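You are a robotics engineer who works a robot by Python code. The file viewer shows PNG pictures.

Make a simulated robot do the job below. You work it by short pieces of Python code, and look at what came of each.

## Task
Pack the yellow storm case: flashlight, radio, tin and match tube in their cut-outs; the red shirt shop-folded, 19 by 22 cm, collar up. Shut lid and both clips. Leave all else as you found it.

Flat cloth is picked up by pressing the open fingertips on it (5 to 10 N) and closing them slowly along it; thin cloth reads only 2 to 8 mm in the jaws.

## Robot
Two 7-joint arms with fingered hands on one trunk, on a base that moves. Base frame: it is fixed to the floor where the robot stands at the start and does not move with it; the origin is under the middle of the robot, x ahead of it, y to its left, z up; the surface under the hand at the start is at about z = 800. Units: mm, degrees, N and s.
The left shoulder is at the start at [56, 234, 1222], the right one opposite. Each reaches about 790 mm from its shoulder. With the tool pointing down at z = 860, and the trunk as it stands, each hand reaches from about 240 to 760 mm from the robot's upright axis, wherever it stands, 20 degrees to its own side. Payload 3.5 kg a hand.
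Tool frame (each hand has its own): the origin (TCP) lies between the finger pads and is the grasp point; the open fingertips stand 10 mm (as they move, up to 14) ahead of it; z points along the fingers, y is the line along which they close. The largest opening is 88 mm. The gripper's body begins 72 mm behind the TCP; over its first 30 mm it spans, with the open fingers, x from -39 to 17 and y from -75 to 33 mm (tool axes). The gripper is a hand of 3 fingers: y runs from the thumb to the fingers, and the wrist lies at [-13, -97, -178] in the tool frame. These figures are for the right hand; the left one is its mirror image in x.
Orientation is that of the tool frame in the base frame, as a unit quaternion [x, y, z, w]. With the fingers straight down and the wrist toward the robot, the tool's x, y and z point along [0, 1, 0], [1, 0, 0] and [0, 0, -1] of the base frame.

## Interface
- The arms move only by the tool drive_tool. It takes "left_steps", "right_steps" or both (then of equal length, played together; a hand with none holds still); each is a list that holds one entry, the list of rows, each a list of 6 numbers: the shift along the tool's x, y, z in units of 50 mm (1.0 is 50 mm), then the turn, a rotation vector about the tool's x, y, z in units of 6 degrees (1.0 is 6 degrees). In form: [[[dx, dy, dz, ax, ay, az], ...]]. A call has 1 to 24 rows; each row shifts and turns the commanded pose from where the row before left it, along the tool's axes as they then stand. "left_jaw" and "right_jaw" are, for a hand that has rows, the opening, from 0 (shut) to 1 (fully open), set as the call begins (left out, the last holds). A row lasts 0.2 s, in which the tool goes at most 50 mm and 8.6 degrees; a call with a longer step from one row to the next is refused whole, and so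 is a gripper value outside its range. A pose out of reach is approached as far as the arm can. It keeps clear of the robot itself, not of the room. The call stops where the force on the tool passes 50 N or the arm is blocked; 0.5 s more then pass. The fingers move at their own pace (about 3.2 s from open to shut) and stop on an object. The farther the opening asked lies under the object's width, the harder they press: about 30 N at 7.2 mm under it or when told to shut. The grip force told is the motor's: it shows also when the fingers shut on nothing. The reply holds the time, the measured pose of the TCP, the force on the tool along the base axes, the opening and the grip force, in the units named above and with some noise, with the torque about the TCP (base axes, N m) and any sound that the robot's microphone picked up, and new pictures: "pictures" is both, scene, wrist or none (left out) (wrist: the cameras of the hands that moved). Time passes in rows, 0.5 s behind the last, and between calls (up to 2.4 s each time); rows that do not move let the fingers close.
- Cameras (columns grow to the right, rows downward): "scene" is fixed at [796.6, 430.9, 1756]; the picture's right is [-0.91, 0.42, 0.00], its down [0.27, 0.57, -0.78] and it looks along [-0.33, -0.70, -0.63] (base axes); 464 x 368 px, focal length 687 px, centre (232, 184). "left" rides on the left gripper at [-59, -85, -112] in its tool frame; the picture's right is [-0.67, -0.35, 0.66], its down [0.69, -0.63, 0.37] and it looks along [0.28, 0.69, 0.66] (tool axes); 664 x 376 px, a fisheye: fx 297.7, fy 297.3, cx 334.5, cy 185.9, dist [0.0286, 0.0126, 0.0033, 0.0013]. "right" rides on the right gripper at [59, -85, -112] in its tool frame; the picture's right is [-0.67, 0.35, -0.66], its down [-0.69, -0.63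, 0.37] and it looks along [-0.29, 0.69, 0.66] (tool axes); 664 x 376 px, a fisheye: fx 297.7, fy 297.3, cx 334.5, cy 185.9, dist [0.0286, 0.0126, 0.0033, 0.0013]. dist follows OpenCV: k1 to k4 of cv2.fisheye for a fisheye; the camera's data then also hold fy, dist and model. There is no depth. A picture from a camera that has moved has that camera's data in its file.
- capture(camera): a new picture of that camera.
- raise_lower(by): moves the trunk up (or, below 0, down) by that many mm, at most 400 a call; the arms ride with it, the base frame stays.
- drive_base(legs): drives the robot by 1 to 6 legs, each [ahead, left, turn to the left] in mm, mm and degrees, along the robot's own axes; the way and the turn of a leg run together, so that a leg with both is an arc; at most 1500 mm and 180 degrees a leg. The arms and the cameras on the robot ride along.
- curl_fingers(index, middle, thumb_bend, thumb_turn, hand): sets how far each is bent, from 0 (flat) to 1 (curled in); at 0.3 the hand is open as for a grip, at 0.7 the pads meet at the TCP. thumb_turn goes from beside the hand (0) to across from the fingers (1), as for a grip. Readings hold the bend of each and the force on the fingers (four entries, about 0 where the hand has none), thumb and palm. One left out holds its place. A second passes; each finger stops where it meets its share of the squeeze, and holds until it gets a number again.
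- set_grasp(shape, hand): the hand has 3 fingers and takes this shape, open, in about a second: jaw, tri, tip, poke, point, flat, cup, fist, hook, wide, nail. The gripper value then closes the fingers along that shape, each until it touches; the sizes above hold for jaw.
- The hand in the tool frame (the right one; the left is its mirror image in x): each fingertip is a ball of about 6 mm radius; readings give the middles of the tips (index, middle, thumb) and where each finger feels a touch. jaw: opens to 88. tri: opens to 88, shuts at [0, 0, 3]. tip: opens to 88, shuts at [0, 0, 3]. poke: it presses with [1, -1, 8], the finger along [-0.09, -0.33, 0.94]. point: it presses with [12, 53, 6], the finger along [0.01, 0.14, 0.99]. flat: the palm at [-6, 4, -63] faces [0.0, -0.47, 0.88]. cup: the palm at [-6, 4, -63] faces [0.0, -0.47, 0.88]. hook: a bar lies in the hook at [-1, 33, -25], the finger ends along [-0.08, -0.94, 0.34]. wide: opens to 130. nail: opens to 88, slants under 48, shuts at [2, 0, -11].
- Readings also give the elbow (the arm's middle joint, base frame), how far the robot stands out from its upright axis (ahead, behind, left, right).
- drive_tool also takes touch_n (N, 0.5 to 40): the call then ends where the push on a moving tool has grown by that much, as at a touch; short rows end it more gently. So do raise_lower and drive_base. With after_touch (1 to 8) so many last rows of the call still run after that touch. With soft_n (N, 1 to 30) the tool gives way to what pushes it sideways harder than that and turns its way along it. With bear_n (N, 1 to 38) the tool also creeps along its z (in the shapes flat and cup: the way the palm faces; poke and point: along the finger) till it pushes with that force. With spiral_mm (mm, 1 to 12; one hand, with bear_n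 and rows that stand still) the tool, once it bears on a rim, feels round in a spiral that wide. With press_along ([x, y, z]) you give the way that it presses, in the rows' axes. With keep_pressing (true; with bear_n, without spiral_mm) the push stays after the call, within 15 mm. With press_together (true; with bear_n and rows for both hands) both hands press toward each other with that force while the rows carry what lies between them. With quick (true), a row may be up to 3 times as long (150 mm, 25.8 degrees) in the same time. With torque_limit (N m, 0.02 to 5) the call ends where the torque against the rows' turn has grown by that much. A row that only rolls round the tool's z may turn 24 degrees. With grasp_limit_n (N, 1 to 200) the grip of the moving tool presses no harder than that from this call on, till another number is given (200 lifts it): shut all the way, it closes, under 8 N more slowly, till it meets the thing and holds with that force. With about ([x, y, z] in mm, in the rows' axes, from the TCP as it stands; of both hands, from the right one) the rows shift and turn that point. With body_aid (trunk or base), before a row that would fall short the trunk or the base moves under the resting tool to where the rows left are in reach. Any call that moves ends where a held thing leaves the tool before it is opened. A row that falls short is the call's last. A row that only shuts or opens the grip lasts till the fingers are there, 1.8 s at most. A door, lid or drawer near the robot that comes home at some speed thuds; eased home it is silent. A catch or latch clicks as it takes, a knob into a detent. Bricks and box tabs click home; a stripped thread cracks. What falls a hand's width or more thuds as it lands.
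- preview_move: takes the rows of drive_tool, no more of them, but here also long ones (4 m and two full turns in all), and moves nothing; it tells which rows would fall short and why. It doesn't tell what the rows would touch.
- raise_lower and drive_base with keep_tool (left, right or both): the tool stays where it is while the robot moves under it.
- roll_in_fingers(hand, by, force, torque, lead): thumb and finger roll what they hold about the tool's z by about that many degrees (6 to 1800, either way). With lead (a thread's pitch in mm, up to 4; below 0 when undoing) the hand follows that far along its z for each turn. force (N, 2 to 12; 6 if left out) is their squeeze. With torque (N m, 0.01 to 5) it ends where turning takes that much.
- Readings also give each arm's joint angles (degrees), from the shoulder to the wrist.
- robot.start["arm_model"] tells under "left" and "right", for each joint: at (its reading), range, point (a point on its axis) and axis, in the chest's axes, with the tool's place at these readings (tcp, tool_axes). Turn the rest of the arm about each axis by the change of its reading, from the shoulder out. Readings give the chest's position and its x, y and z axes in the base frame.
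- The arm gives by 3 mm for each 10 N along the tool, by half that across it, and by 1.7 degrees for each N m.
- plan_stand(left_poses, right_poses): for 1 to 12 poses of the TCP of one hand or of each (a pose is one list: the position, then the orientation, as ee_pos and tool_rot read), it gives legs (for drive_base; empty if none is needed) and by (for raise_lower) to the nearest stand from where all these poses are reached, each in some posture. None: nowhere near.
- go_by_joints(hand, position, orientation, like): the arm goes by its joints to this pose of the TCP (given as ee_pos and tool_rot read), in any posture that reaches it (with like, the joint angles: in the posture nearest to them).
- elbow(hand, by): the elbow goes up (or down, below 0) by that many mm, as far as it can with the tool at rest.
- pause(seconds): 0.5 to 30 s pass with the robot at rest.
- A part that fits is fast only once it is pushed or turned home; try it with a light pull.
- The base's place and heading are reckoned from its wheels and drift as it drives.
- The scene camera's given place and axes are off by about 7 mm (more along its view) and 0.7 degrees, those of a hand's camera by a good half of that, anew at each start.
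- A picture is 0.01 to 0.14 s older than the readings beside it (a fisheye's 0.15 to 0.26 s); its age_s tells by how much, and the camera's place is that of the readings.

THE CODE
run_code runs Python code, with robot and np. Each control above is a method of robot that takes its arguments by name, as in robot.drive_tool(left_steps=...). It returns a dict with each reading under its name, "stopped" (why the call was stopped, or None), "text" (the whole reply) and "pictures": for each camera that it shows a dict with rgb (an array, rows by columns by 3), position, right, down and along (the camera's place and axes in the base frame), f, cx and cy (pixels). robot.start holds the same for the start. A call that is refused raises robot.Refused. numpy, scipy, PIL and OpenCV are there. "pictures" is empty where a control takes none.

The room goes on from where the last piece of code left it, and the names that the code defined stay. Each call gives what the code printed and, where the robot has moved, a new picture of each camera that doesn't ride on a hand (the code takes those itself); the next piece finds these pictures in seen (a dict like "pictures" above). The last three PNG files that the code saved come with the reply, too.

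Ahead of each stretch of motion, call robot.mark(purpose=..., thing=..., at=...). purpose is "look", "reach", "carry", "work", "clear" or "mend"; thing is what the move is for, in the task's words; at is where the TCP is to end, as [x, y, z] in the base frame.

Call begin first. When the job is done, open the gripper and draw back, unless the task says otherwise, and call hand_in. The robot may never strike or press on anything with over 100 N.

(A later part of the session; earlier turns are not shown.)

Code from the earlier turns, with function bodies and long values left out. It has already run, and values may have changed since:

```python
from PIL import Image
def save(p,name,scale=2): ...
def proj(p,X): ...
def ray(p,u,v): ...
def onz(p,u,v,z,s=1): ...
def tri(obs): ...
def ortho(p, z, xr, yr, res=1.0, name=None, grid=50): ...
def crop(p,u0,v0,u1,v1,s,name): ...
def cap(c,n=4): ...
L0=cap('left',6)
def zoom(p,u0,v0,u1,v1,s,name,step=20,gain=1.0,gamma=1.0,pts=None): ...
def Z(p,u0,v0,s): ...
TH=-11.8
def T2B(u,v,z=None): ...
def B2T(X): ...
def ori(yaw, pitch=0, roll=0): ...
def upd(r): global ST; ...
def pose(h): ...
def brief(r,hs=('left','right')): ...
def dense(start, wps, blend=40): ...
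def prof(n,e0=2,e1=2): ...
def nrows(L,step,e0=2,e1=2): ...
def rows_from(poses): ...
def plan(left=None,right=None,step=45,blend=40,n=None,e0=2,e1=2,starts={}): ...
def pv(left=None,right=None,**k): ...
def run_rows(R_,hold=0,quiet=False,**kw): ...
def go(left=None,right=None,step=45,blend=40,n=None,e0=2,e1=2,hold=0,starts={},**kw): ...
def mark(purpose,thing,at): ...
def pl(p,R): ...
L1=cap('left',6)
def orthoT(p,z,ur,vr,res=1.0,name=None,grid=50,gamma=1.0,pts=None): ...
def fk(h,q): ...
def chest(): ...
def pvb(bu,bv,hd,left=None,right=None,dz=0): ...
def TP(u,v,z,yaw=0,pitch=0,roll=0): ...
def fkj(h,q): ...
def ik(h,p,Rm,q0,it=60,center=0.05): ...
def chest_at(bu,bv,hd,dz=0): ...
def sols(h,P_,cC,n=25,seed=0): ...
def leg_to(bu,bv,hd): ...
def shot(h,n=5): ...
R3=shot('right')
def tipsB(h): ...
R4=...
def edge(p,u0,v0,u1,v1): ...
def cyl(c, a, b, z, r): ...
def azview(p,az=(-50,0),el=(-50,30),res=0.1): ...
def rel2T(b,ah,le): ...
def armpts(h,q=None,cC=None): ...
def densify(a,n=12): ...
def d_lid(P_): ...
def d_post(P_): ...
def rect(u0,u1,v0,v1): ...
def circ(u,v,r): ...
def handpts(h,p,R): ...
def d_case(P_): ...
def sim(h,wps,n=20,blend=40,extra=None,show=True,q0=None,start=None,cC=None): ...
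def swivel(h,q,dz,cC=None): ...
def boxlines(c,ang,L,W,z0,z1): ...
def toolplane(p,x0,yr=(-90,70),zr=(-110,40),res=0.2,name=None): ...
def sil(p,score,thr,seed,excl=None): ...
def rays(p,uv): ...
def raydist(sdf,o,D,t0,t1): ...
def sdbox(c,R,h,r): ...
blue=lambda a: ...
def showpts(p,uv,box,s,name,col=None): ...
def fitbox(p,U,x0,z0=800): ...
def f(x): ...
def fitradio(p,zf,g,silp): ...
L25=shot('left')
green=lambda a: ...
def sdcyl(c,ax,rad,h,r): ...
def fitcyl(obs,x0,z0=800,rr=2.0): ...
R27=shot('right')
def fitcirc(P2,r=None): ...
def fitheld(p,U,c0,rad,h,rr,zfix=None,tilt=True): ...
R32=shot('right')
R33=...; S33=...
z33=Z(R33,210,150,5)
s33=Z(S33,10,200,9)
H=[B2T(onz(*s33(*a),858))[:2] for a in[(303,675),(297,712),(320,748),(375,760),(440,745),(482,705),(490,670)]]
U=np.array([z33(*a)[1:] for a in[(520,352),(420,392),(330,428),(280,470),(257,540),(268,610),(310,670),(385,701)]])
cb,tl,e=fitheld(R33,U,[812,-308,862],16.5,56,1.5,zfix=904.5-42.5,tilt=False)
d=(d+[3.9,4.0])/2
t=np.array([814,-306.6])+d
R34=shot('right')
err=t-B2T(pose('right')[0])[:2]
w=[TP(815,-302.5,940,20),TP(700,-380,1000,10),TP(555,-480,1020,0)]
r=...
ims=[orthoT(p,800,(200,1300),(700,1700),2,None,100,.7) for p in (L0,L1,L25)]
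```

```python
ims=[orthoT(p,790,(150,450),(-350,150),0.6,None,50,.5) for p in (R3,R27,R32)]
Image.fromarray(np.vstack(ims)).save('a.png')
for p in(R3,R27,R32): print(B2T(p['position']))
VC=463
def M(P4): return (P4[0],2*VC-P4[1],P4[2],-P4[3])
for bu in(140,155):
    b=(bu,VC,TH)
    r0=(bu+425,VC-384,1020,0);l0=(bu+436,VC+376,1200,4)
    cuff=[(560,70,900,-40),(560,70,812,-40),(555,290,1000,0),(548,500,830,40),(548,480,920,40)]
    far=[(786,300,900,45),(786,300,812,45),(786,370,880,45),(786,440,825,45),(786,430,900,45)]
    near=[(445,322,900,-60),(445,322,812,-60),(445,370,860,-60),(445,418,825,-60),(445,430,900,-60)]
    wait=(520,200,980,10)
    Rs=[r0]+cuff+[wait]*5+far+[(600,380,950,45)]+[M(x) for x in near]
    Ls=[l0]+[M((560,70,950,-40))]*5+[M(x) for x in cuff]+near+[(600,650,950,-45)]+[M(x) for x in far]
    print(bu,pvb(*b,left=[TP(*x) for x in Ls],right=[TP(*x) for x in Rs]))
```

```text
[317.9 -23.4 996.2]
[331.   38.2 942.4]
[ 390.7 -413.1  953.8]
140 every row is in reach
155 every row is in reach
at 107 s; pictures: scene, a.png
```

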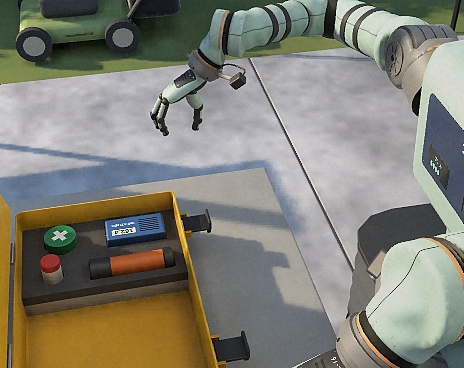

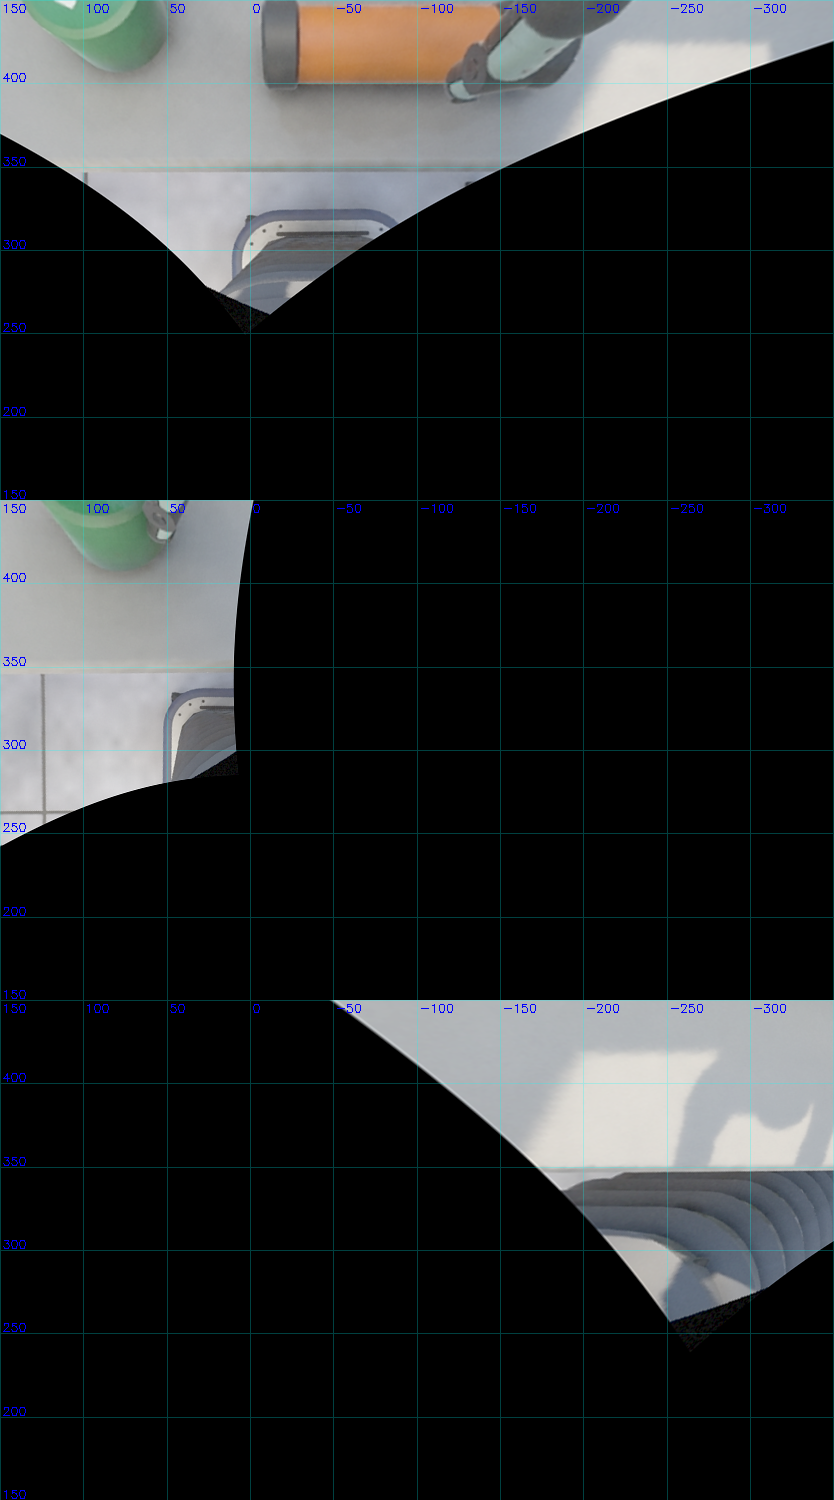

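```python
mark('reach','red shirt',T2B(565,80,1020))
r=upd(robot.drive_base(legs=[leg_to(138,VC,TH+0.5)]));brief(r);print(B2T(r['robot x, y, heading'][:2]),r['robot x, y, heading'][2]-TH)
R37=shot('right');L37=shot('left')
def both(ps,z=803,ur=(330,930),vr=(-40,960),res=0.8,name='a.png',gamma=.8,pts=None,ax=0):
    ims=[orthoT(p,z,ur,vr,res,None,50,gamma,pts) for p in ps]
    Image.fromarray(np.concatenate(ims,ax)).save(name)
both([L37,R37])
```

```text
t 110.4 stopped: None
  left pos [ 727.5  723.  1200.5] T [ 564.3  856.5 1200.5] yaw -6.5 z [-0.001, -0.001, -1.0] F [-1.1, -1.2, -0.7] w 87.6 gf 0.0 ff [0.0, 0.0, 0.0, 0.0, 0.0, 0.0]
  right pos [ 582.4  -20.3 1019.7] T [ 574.2   99.2 1019.7] yaw -9.9 z [0.001, -0.002, -1.0] F [0.3, 0.1, 0.7] w 42.8 gf 0.0 ff [0.0, 0.0, 0.1, 0.0, 0.1, 0.0]
[135.6 469.3] 0.9000000000000004
at 110 s; pictures: scene, a.png
```

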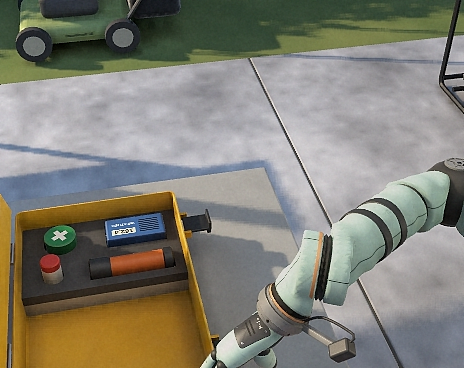

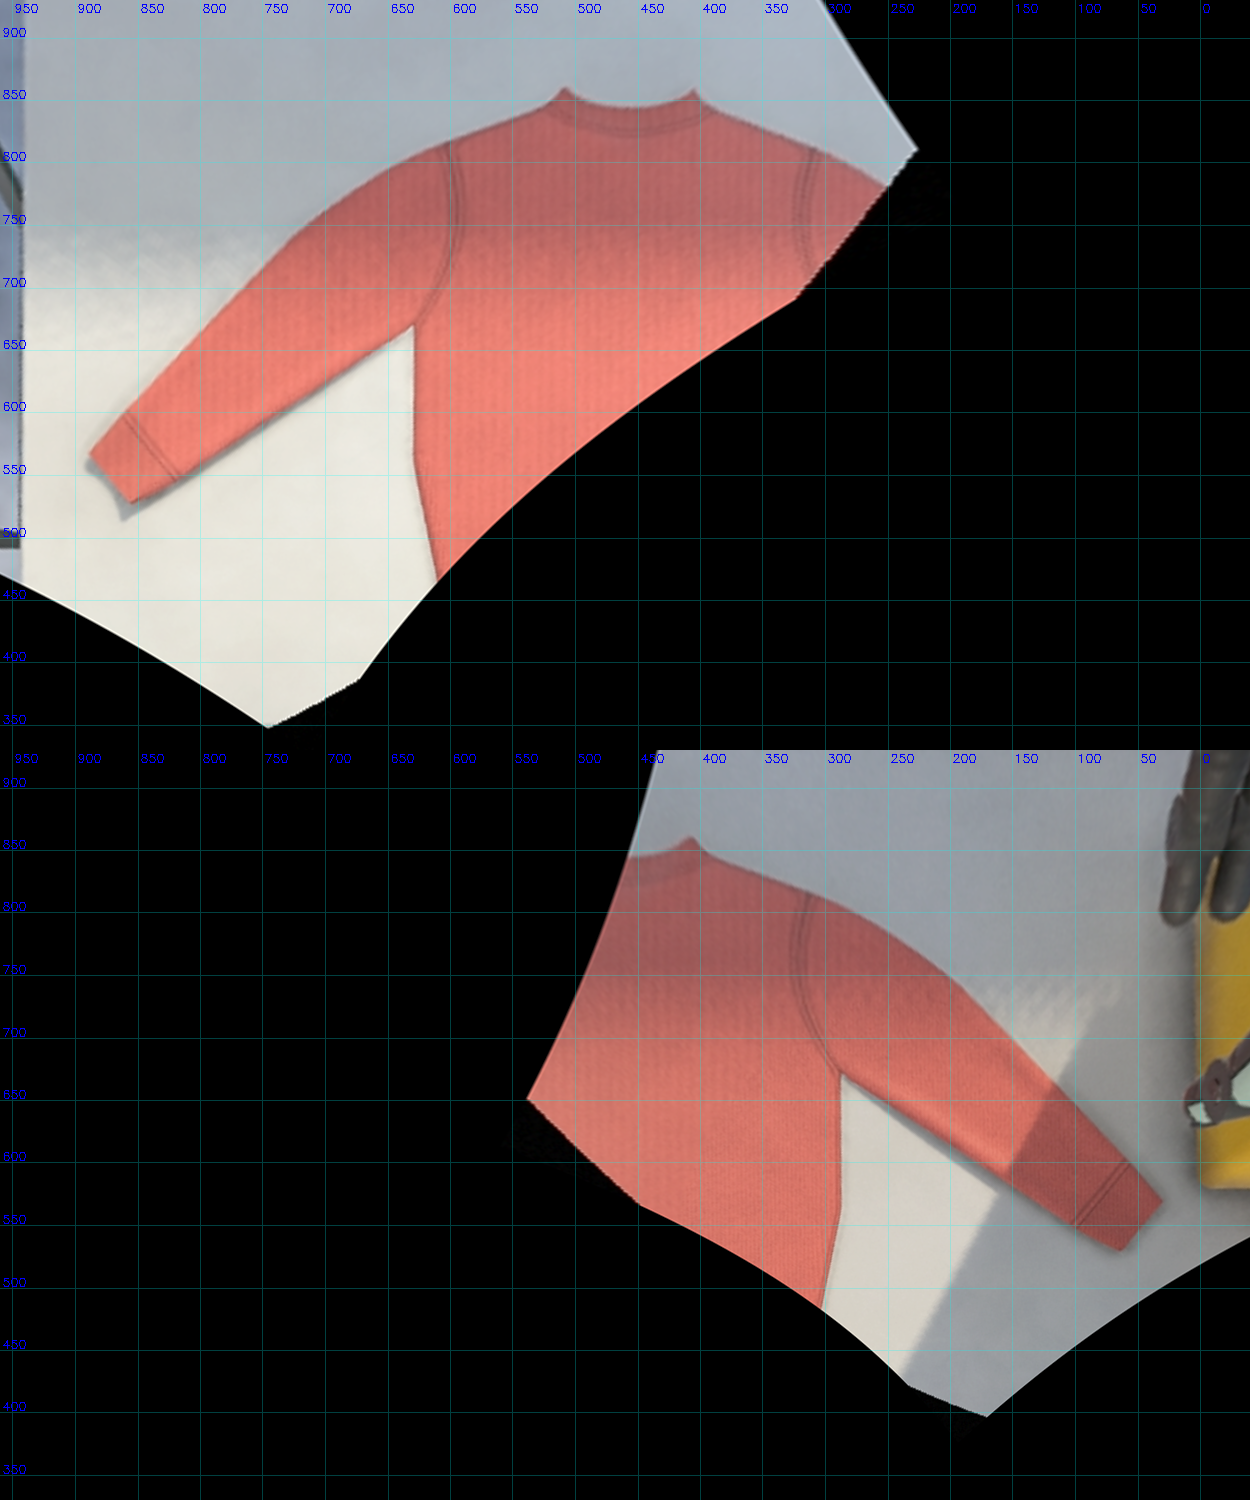

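```python
zoom(R4,215,0,315,45,12,'a.png',gamma=.6,step=10)
zoom(R3,185,0,285,80,12,'b.png',gamma=.6,step=10)
save(R27,'c.png')
```

```text
at 110 s; pictures: a.png, b.png, c.png
```

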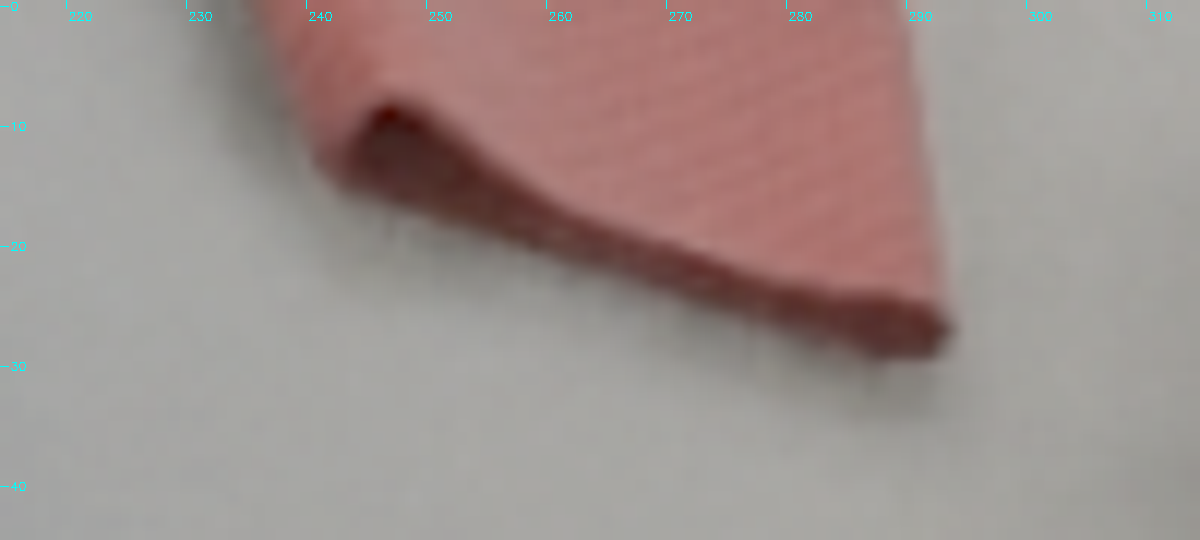

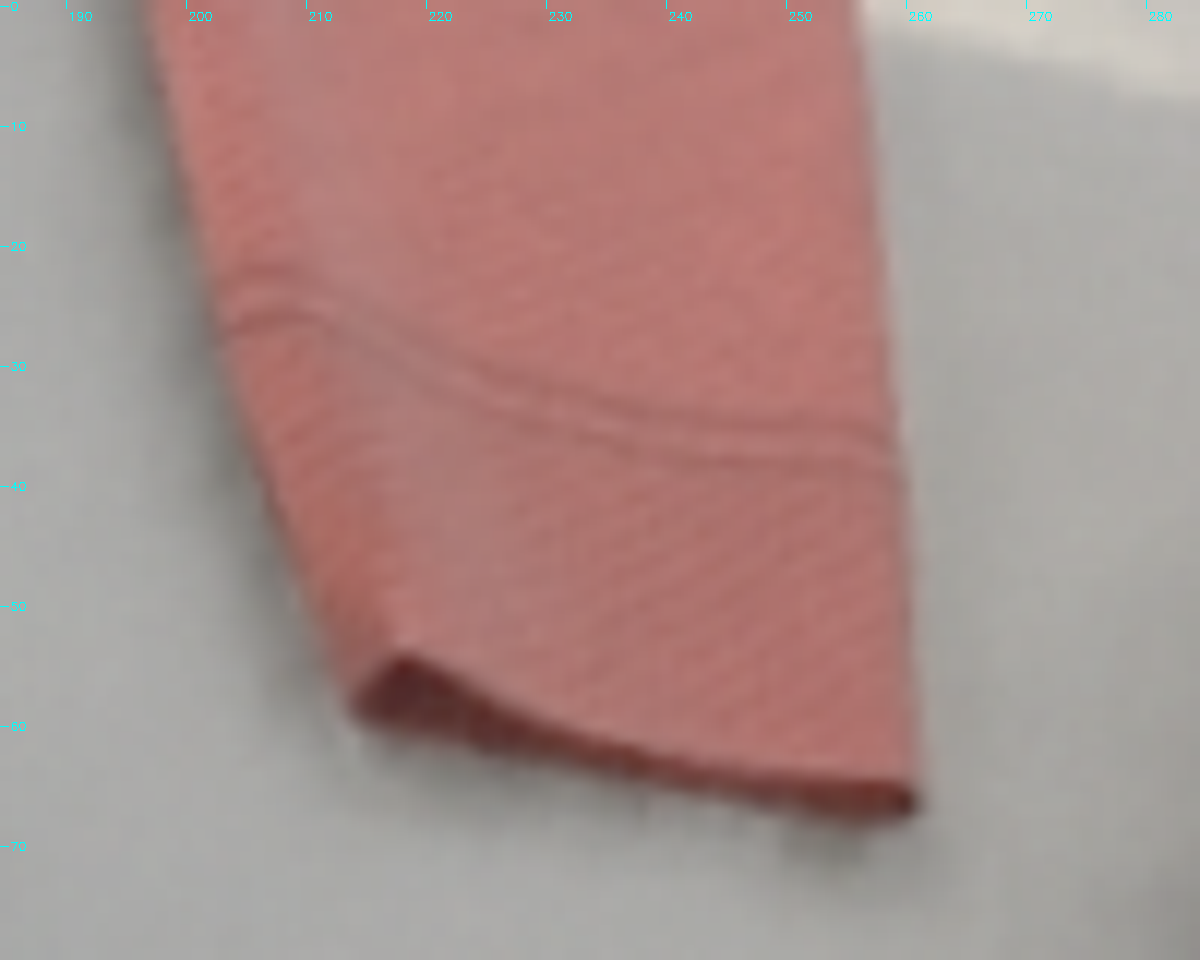

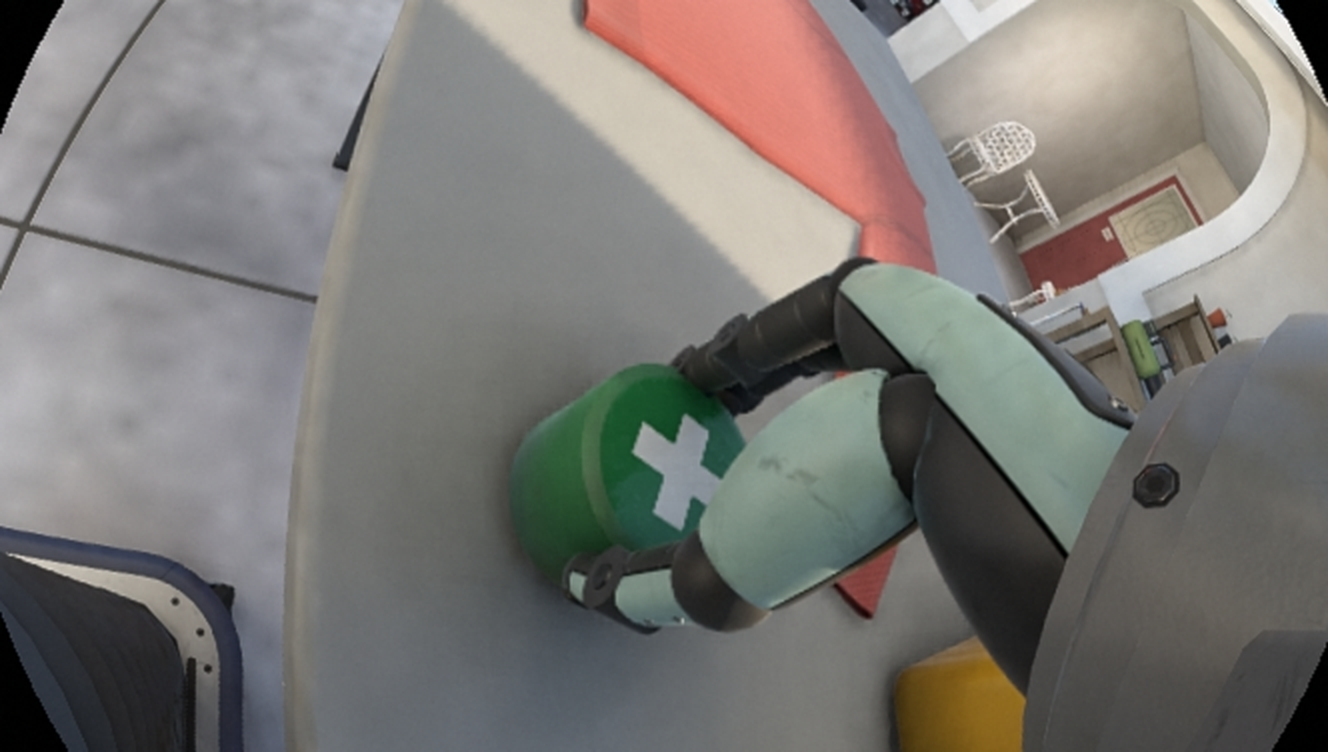

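```python
w=[TP(566,70,880,-36),TP(565,67,850,-38.7),TP(565,67,822,-38.7)]
r=pv(right=w,n=12)
if 'every row' in r['text']:
    mark('reach','red shirt',T2B(565,67,810))
    r=go(right=w,step=42,blend=30,e0=1,e1=2)
    r=go(right=[TP(565,67,803,-38.7)],step=4,e0=0,e1=0,touch_n=5)
    print(r['right_fingertips'],r.get('right_touch'))
    R38=shot('right');save(R38,'a.png')
```

```text
every row is in reach
right fingertips at the last pose, as now bent (base frame): [[589.0, -69.0, 819.0], [578.0, -78.0, 819.0], [549.0, -28.0, 819.0]]
t 112.6 stopped: None
  right pos [566.6 -50.  821.4] T [564.9  66.9 821.4] yaw -50.3 z [-0.001, 0.002, -1.0] F [-1.9, -0.1, 1.3] w 42.8 gf 0.0 ff [0.0, 0.0, 0.0, 0.1, 0.1, 0.0]
   right joints allow a turn about the tool's z of: [130.0, -60.0]
t 114.2 stopped: stopped in row 5 (right hand): the force on the tool changed by as much as was asked; the commanded pose now lies on the row's line, as far along as the tool got
  right pos [567.2 -50.6 810.5] T [565.6  66.5 810.5] yaw -50.8 z [0.007, -0.002, -1.0] F [-0.2, -0.5, 2.9] w 44.5 gf 0.1 ff [0.0, 0.0, 0.0, 0.1, 0.0, 0.1]
   right joints allow a turn about the tool's z of: [130.0, -60.0] | stopped in row 5 (right hand): the force on the tool changed by as much as was asked; the commanded pose now lies on the row's line, as far along as the tool got
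[[4.5, 27.7, 3.3], [-9.6, 28.4, 2.9], [0.3, -29.0, 3.0]] None
at 114 s; pictures: scene, a.png
```

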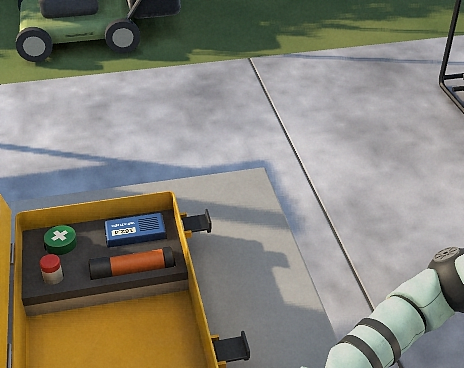

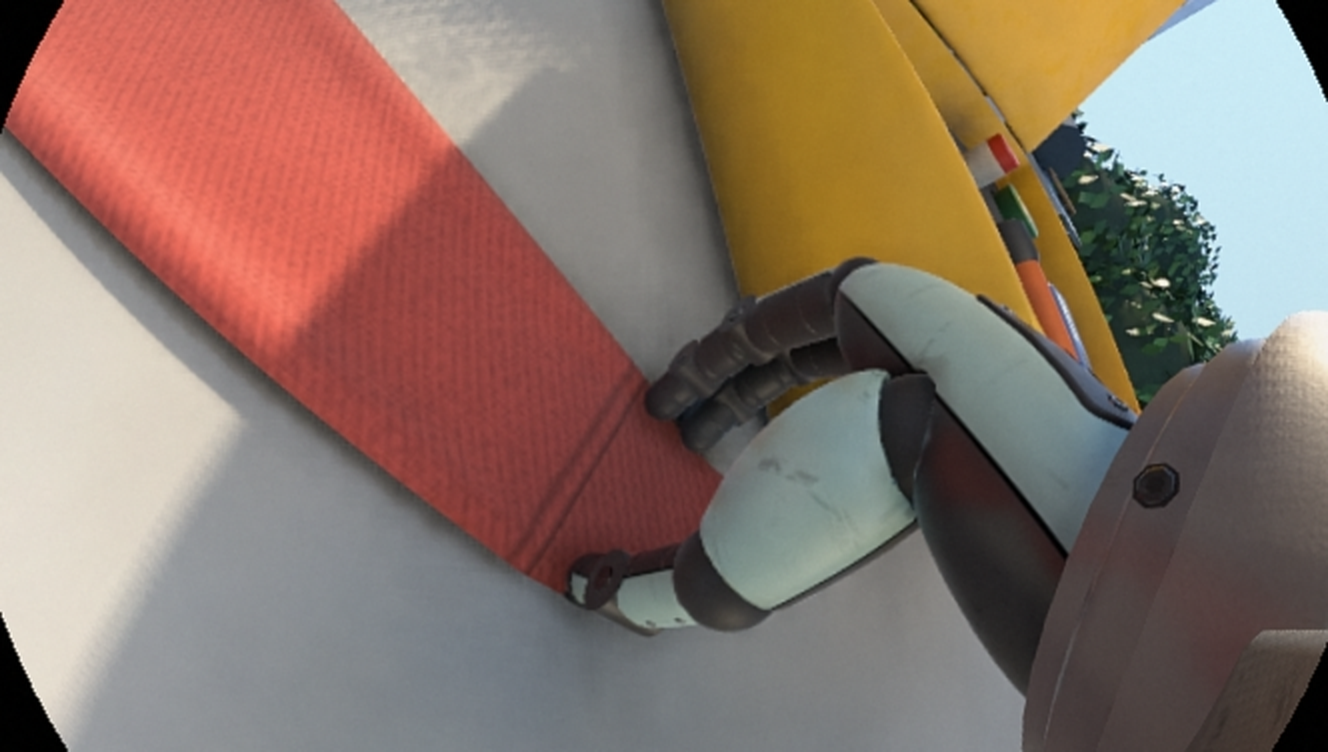

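```python
mark('work','red shirt',T2B(565,67,809))
Z6=[0.]*6
r=run_rows({'right':[Z6]*3},bear_n=6)
r=run_rows({'right':[Z6]*10},bear_n=6,right_jaw=0.0,grasp_limit_n=25)
print(r['right_fingertips'],r.get('right_touch'))
R39=shot('right');save(R39,'a.png')
```

```text
t 115.0 stopped: None
  right pos [567.5 -50.  810.4] T [565.7  67.1 810.4] yaw -50.8 z [0.008, -0.006, -1.0] F [-0.5, -1.4, 6.5] w 44.0 gf 0.0 ff [0.1, 0.0, 0.1, 0.1, 0.0, 0.0]
   right joints allow a turn about the tool's z of: [130.0, -60.0]
t 119.4 stopped: None
  right pos [567.3 -50.1 811.3] T [565.6  67.  811.3] yaw -50.8 z [0.007, -0.002, -1.0] F [-0.9, -0.6, 4.8] w 0.0 gf 24.7 ff [0.0, 0.0, 0.0, 0.0, 0.0, 0.1]
   right joints allow a turn about the tool's z of: [130.0, -60.0]
[[6.1, 2.2, 3.2], [-9.4, 1.1, 4.2], [-1.0, -7.8, 3.0]] None
at 119 s; pictures: scene, a.png
```

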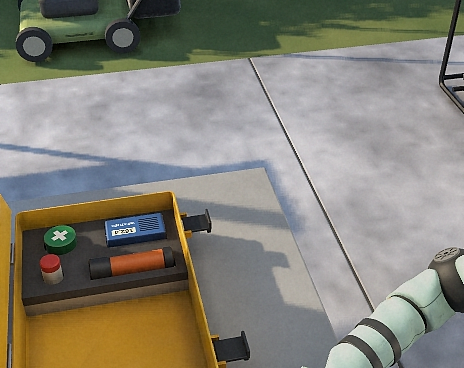

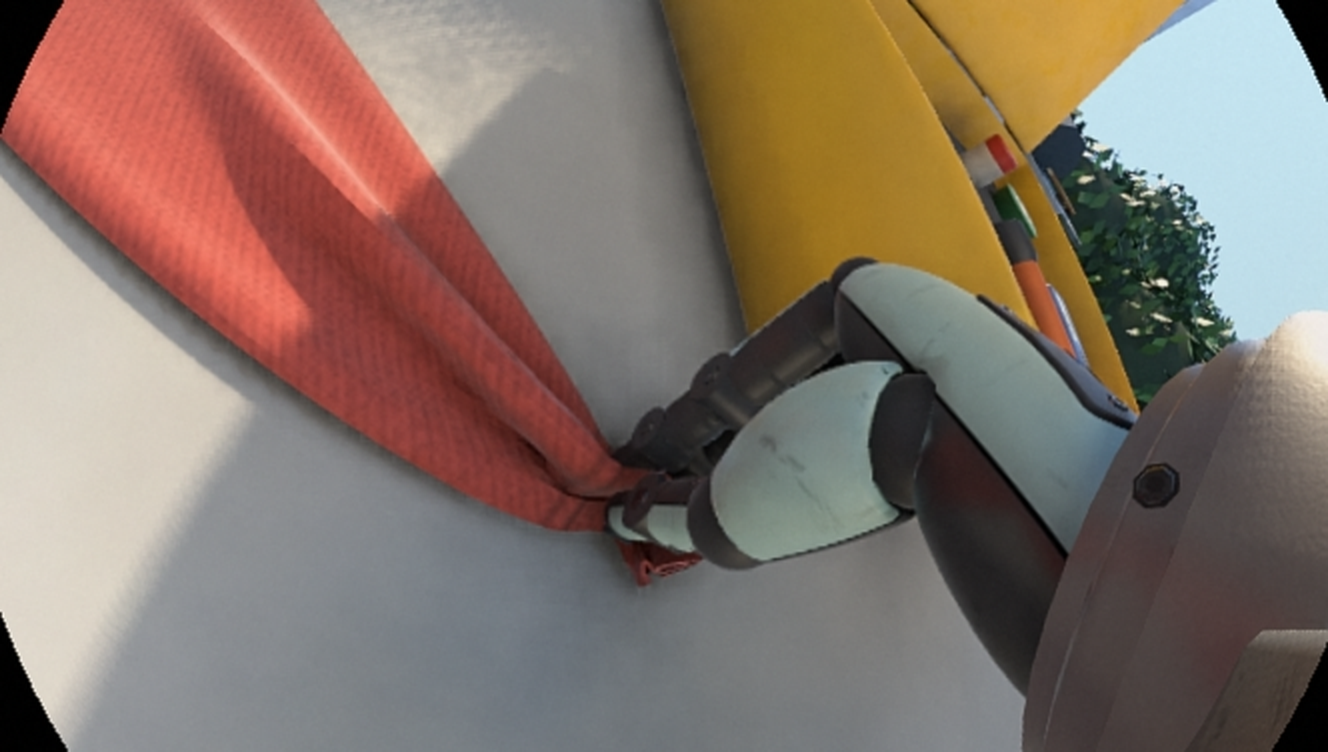

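```python
def arc(p0,p1,h,y0,y1,n=12,r0=0,r1=0,pi0=0,pi1=0):
    out=[];p0=np.array(p0,float);p1=np.array(p1,float)
    for a in np.linspace(0,np.pi,n+1)[1:]:
        s=(1-np.cos(a))/2;p=p0+(p1-p0)*s;p[2]+=h*np.sin(a);t=a/np.pi
        out.append(TP(p[0],p[1],p[2],y0+(y1-y0)*t,pi0+(pi1-pi0)*t,r0+(r1-r0)*t))
    return out
W=arc((568,71,812),(560,500,824),175,-38.7,38.7,12,0,-15)
r=pv(right=W,n=24,blend=20)
mark('work','red shirt',W[-1][0])
r=go(right=W[:3],step=32,blend=20,e0=2,e1=1)
R40=shot('right',2);save(R40,'a.png')
```

```text
every row is in reach
right fingertips at the last pose, as now bent (base frame): [[649.0, 380.0, 817.0], [655.0, 367.0, 820.0], [643.0, 370.0, 819.0]]
t 121.3 stopped: None
  right pos [582.4  14.8 936.2] T [567.1 133.6 936.2] yaw -31.1 z [-0.038, -0.058, -0.998] F [-1.2, -1.0, 0.1] w 0.0 gf 24.9 ff [0.0, 0.1, 0.0, 0.1, 0.0, 0.0]
   right joints allow a turn about the tool's z of: [30.0, -310.0]
at 122 s; pictures: scene, a.png
```

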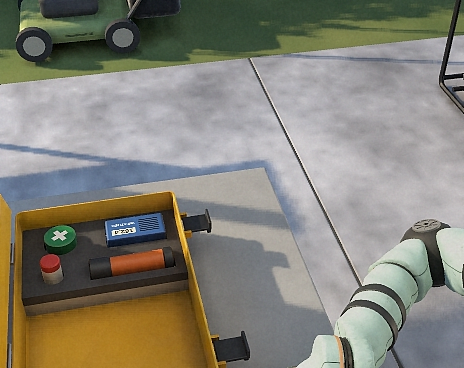

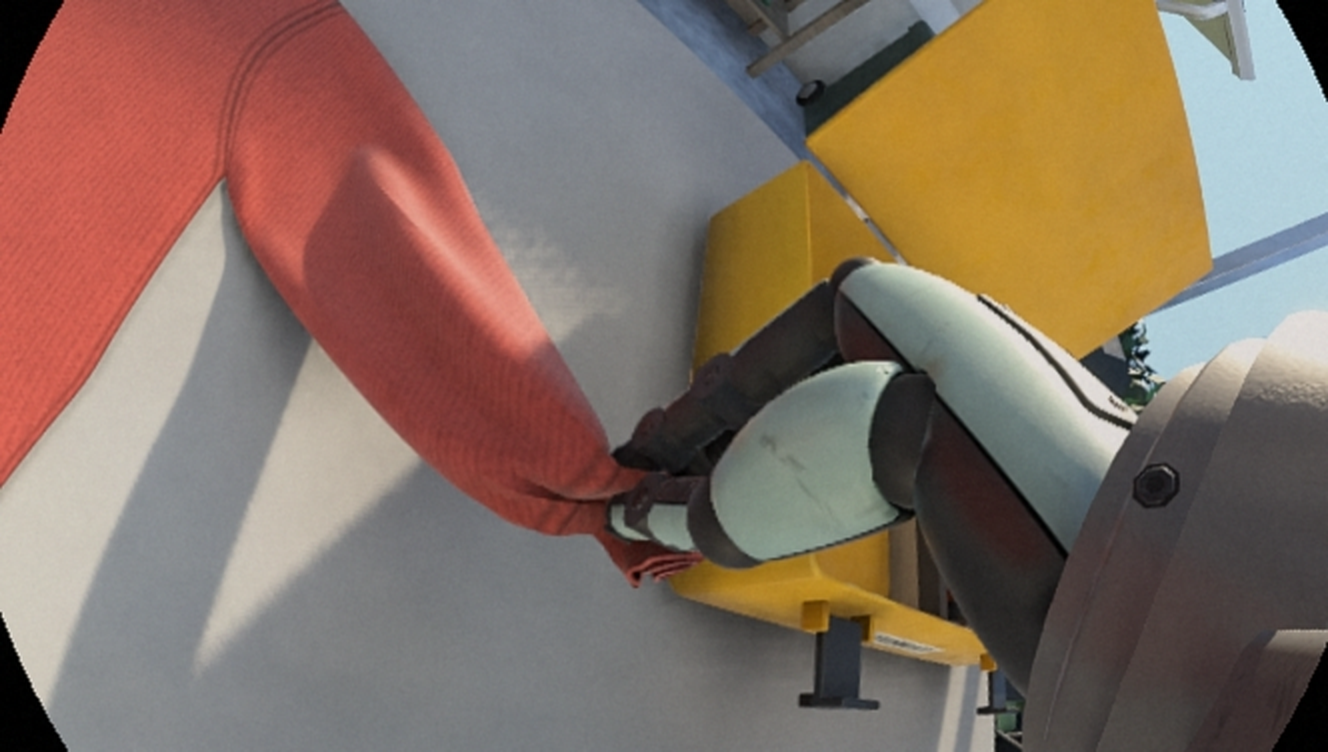

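```python
wl=[TP(563,850,1000,30),TP(563,850,900,38.7)]
r=pv(left=wl,right=W[3:],n=24,blend=20)
if 'every row' in r['text']:
    r=go(left=wl,right=W[3:],step=36,blend=20,e0=1,e1=3,left_jaw=0.5)
    R41=shot('right',3);L41=shot('left',3);save(R41,'a.png');save(L41,'b.png')
```

```text
every row is in reach
left fingertips at the last pose, as now bent (base frame): [[771.0, 735.0, 899.0], [766.0, 748.0, 898.0], [681.0, 694.0, 900.0]]
right fingertips at the last pose, as now bent (base frame): [[649.0, 381.0, 820.0], [656.0, 367.0, 823.0], [644.0, 370.0, 821.0]]
t 125.3 stopped: None
  left pos [724.7 717.4 899.3] T [562.7 850.4 899.3] yaw 26.7 z [0.002, -0.004, -1.0] F [0.3, -0.5, 0.0] w 42.3 gf 0.0 ff [0.1, 0.1, 0.0, 0.0, 0.0, 0.1]
  right pos [649.4 376.  824.4] T [558.8 500.9 824.4] yaw 27.0 z [0.111, -0.229, -0.967] F [-0.4, -0.9, 2.7] w 0.0 gf 24.6 ff [0.1, 0.0, 0.1, 0.0, 0.0, 0.0]
   left joints allow a turn about the tool's z of: [310.0, -140.0] | right joints allow a turn about the tool's z of: [70.0, -170.0]
at 126 s; pictures: scene, a.png, b.png
```

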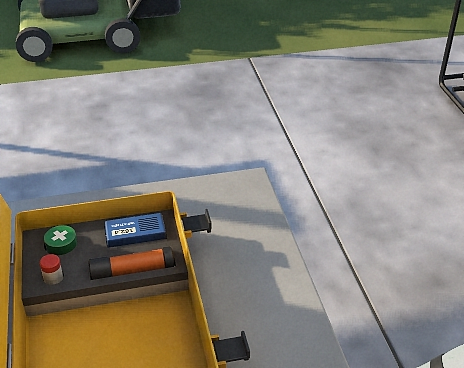

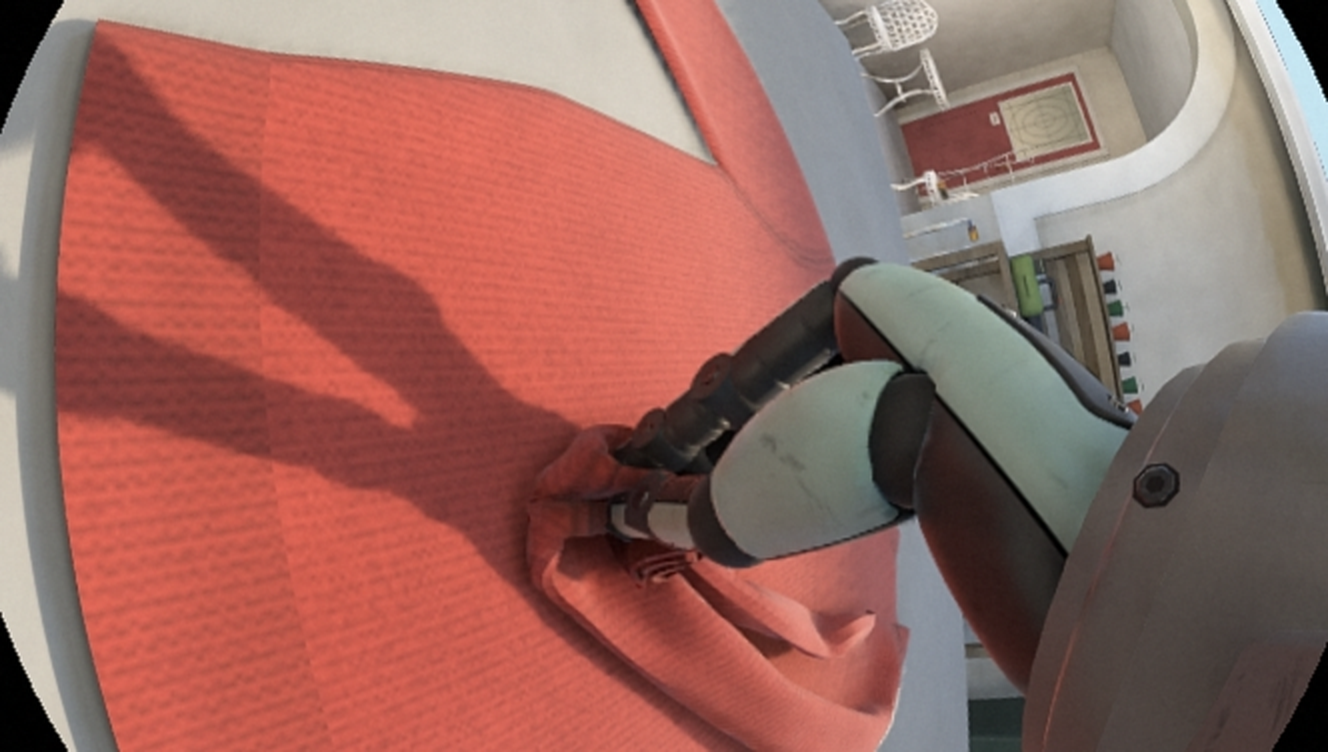

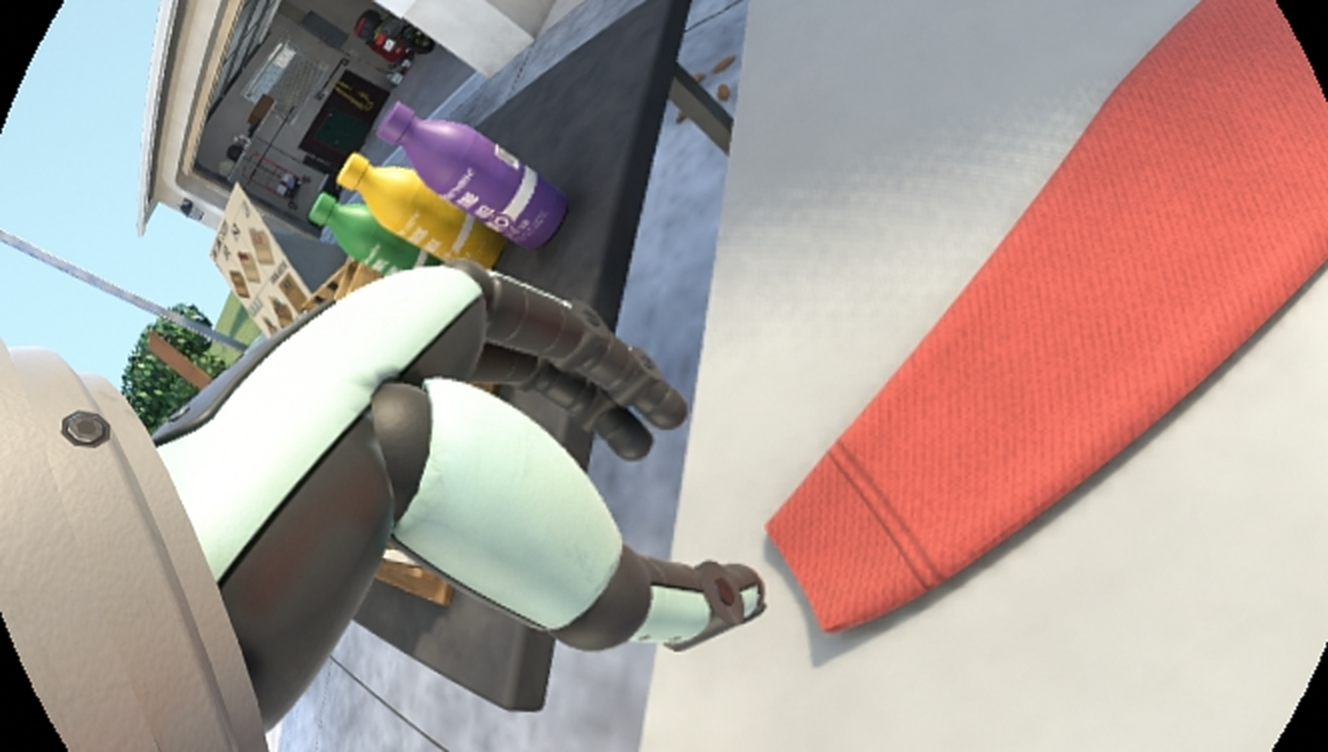

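```python
SH=[(860,405),(843,430),(842,458),(843,487),(860,509),(842,528),(816,603),(795,660),(745,725),(567,888),(526,855),(670,629),(565,629),(432,606),(432,311),(565,288),(670,288),(529,62),(569,30),(745,192),(795,257),(813,313),(842,390),(860,405)]
orthoT(R41,806,(380,900),(200,700),0.5,'a.png',50,.7,pts=[SH])
```

```text
at 126 s; pictures: a.png
```

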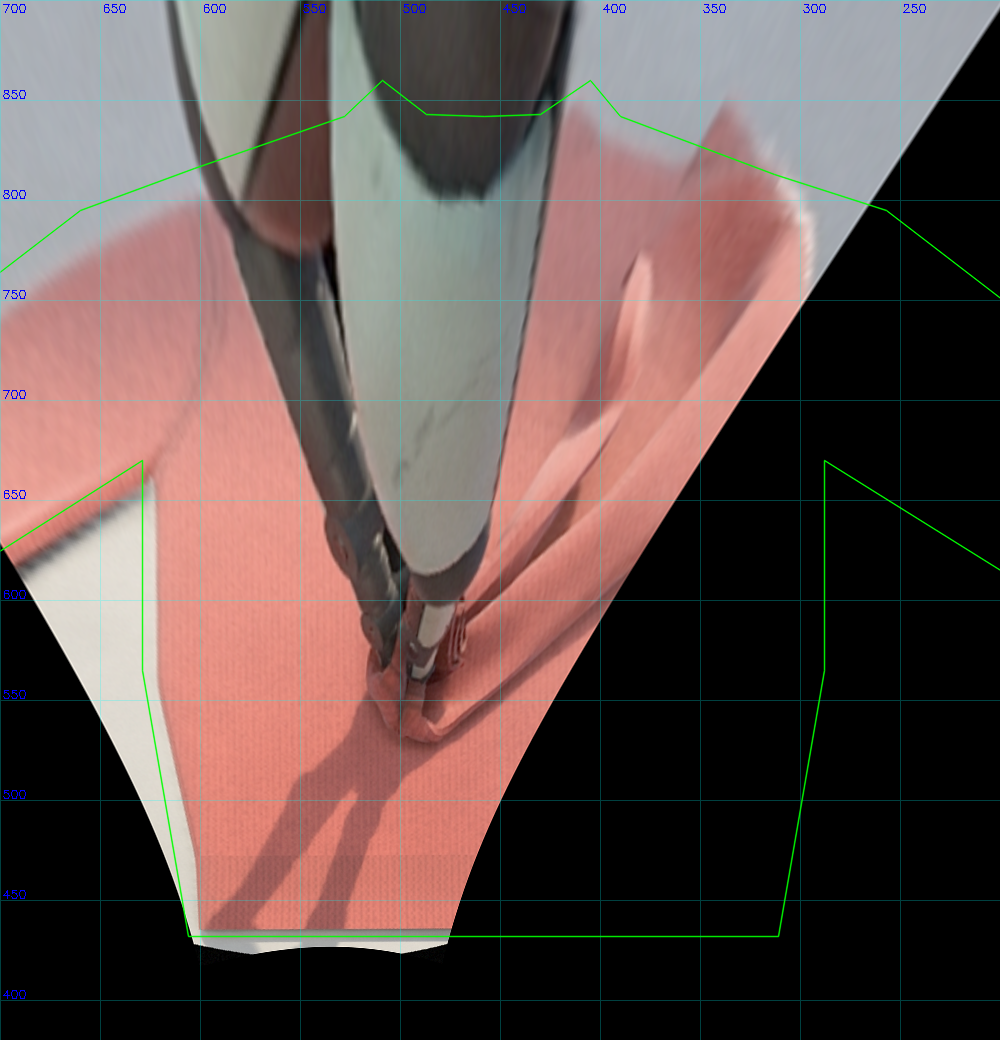

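```python
a=B2T(onz(L41,766/2,527/2,804));b=B2T(onz(L41,828/2,631/2,804));print(a,b)
e=(a-b)[:2];e/=np.linalg.norm(e);yl=np.degrees(np.arctan2(e[1],e[0]));n_=np.array([e[1],-e[0]]);gl=(a+b)[:2]/2+n_*13;print(yl,gl)
mark('clear','red shirt',T2B(540,290,1010))
r=run_rows({'right':[Z6]*4},right_jaw=0.5,quiet=True)
wr=[TP(556,503,875,36,0,-10),TP(545,400,975,20),TP(540,290,1010,5)]
wl=[TP(gl[0],gl[1],860,yl),TP(gl[0],gl[1],822,yl)]
r=pv(left=wl,right=wr,n=16)
if 'every row' in r['text']:
    r=go(left=wl,right=wr,step=42,blend=35)
    R42=shot('right');L42=shot('left',3);orthoT(R42,804,(380,900),(200,700),0.5,'a.png',50,.7,pts=[SH]);save(R42,'b.png');save(L42,'c.png')
```

```text
[567.2 885.7 804. ] [527.6 852.9 804. ]
39.64148471642345 [555.7 859.3]
every row is in reach
left fingertips at the last pose, as now bent (base frame): [[747.0, 736.0, 820.0], [740.0, 748.0, 820.0], [695.0, 714.0, 819.0]]
right fingertips at the last pose, as now bent (base frame): [[615.0, 174.0, 1007.0], [613.0, 160.0, 1007.0], [558.0, 176.0, 1007.0]]
t 130.1 stopped: None
  left pos [719.1 726.7 822.1] T [555.3 858.4 822.1] yaw 28.2 z [0.0, 0.004, -1.0] F [-0.4, 0.1, 0.2] w 42.3 gf 0.0 ff [0.0, 0.1, 0.0, 0.1, 0.1, 0.0]
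  right pos [ 586.4  172.  1010.2] T [ 538.8  288.3 1010.2] yaw -6.8 z [0.007, 0.004, -1.0] F [0.0, -0.1, 0.6] w 44.0 gf 0.0 ff [0.0, 0.0, 0.0, 0.0, 0.0, 0.1]
   left joints allow a turn about the tool's z of: [60.0, -130.0] | right joints allow a turn about the tool's z of: [30.0, -150.0]
at 130 s; pictures: scene, a.png, b.png, c.png
```

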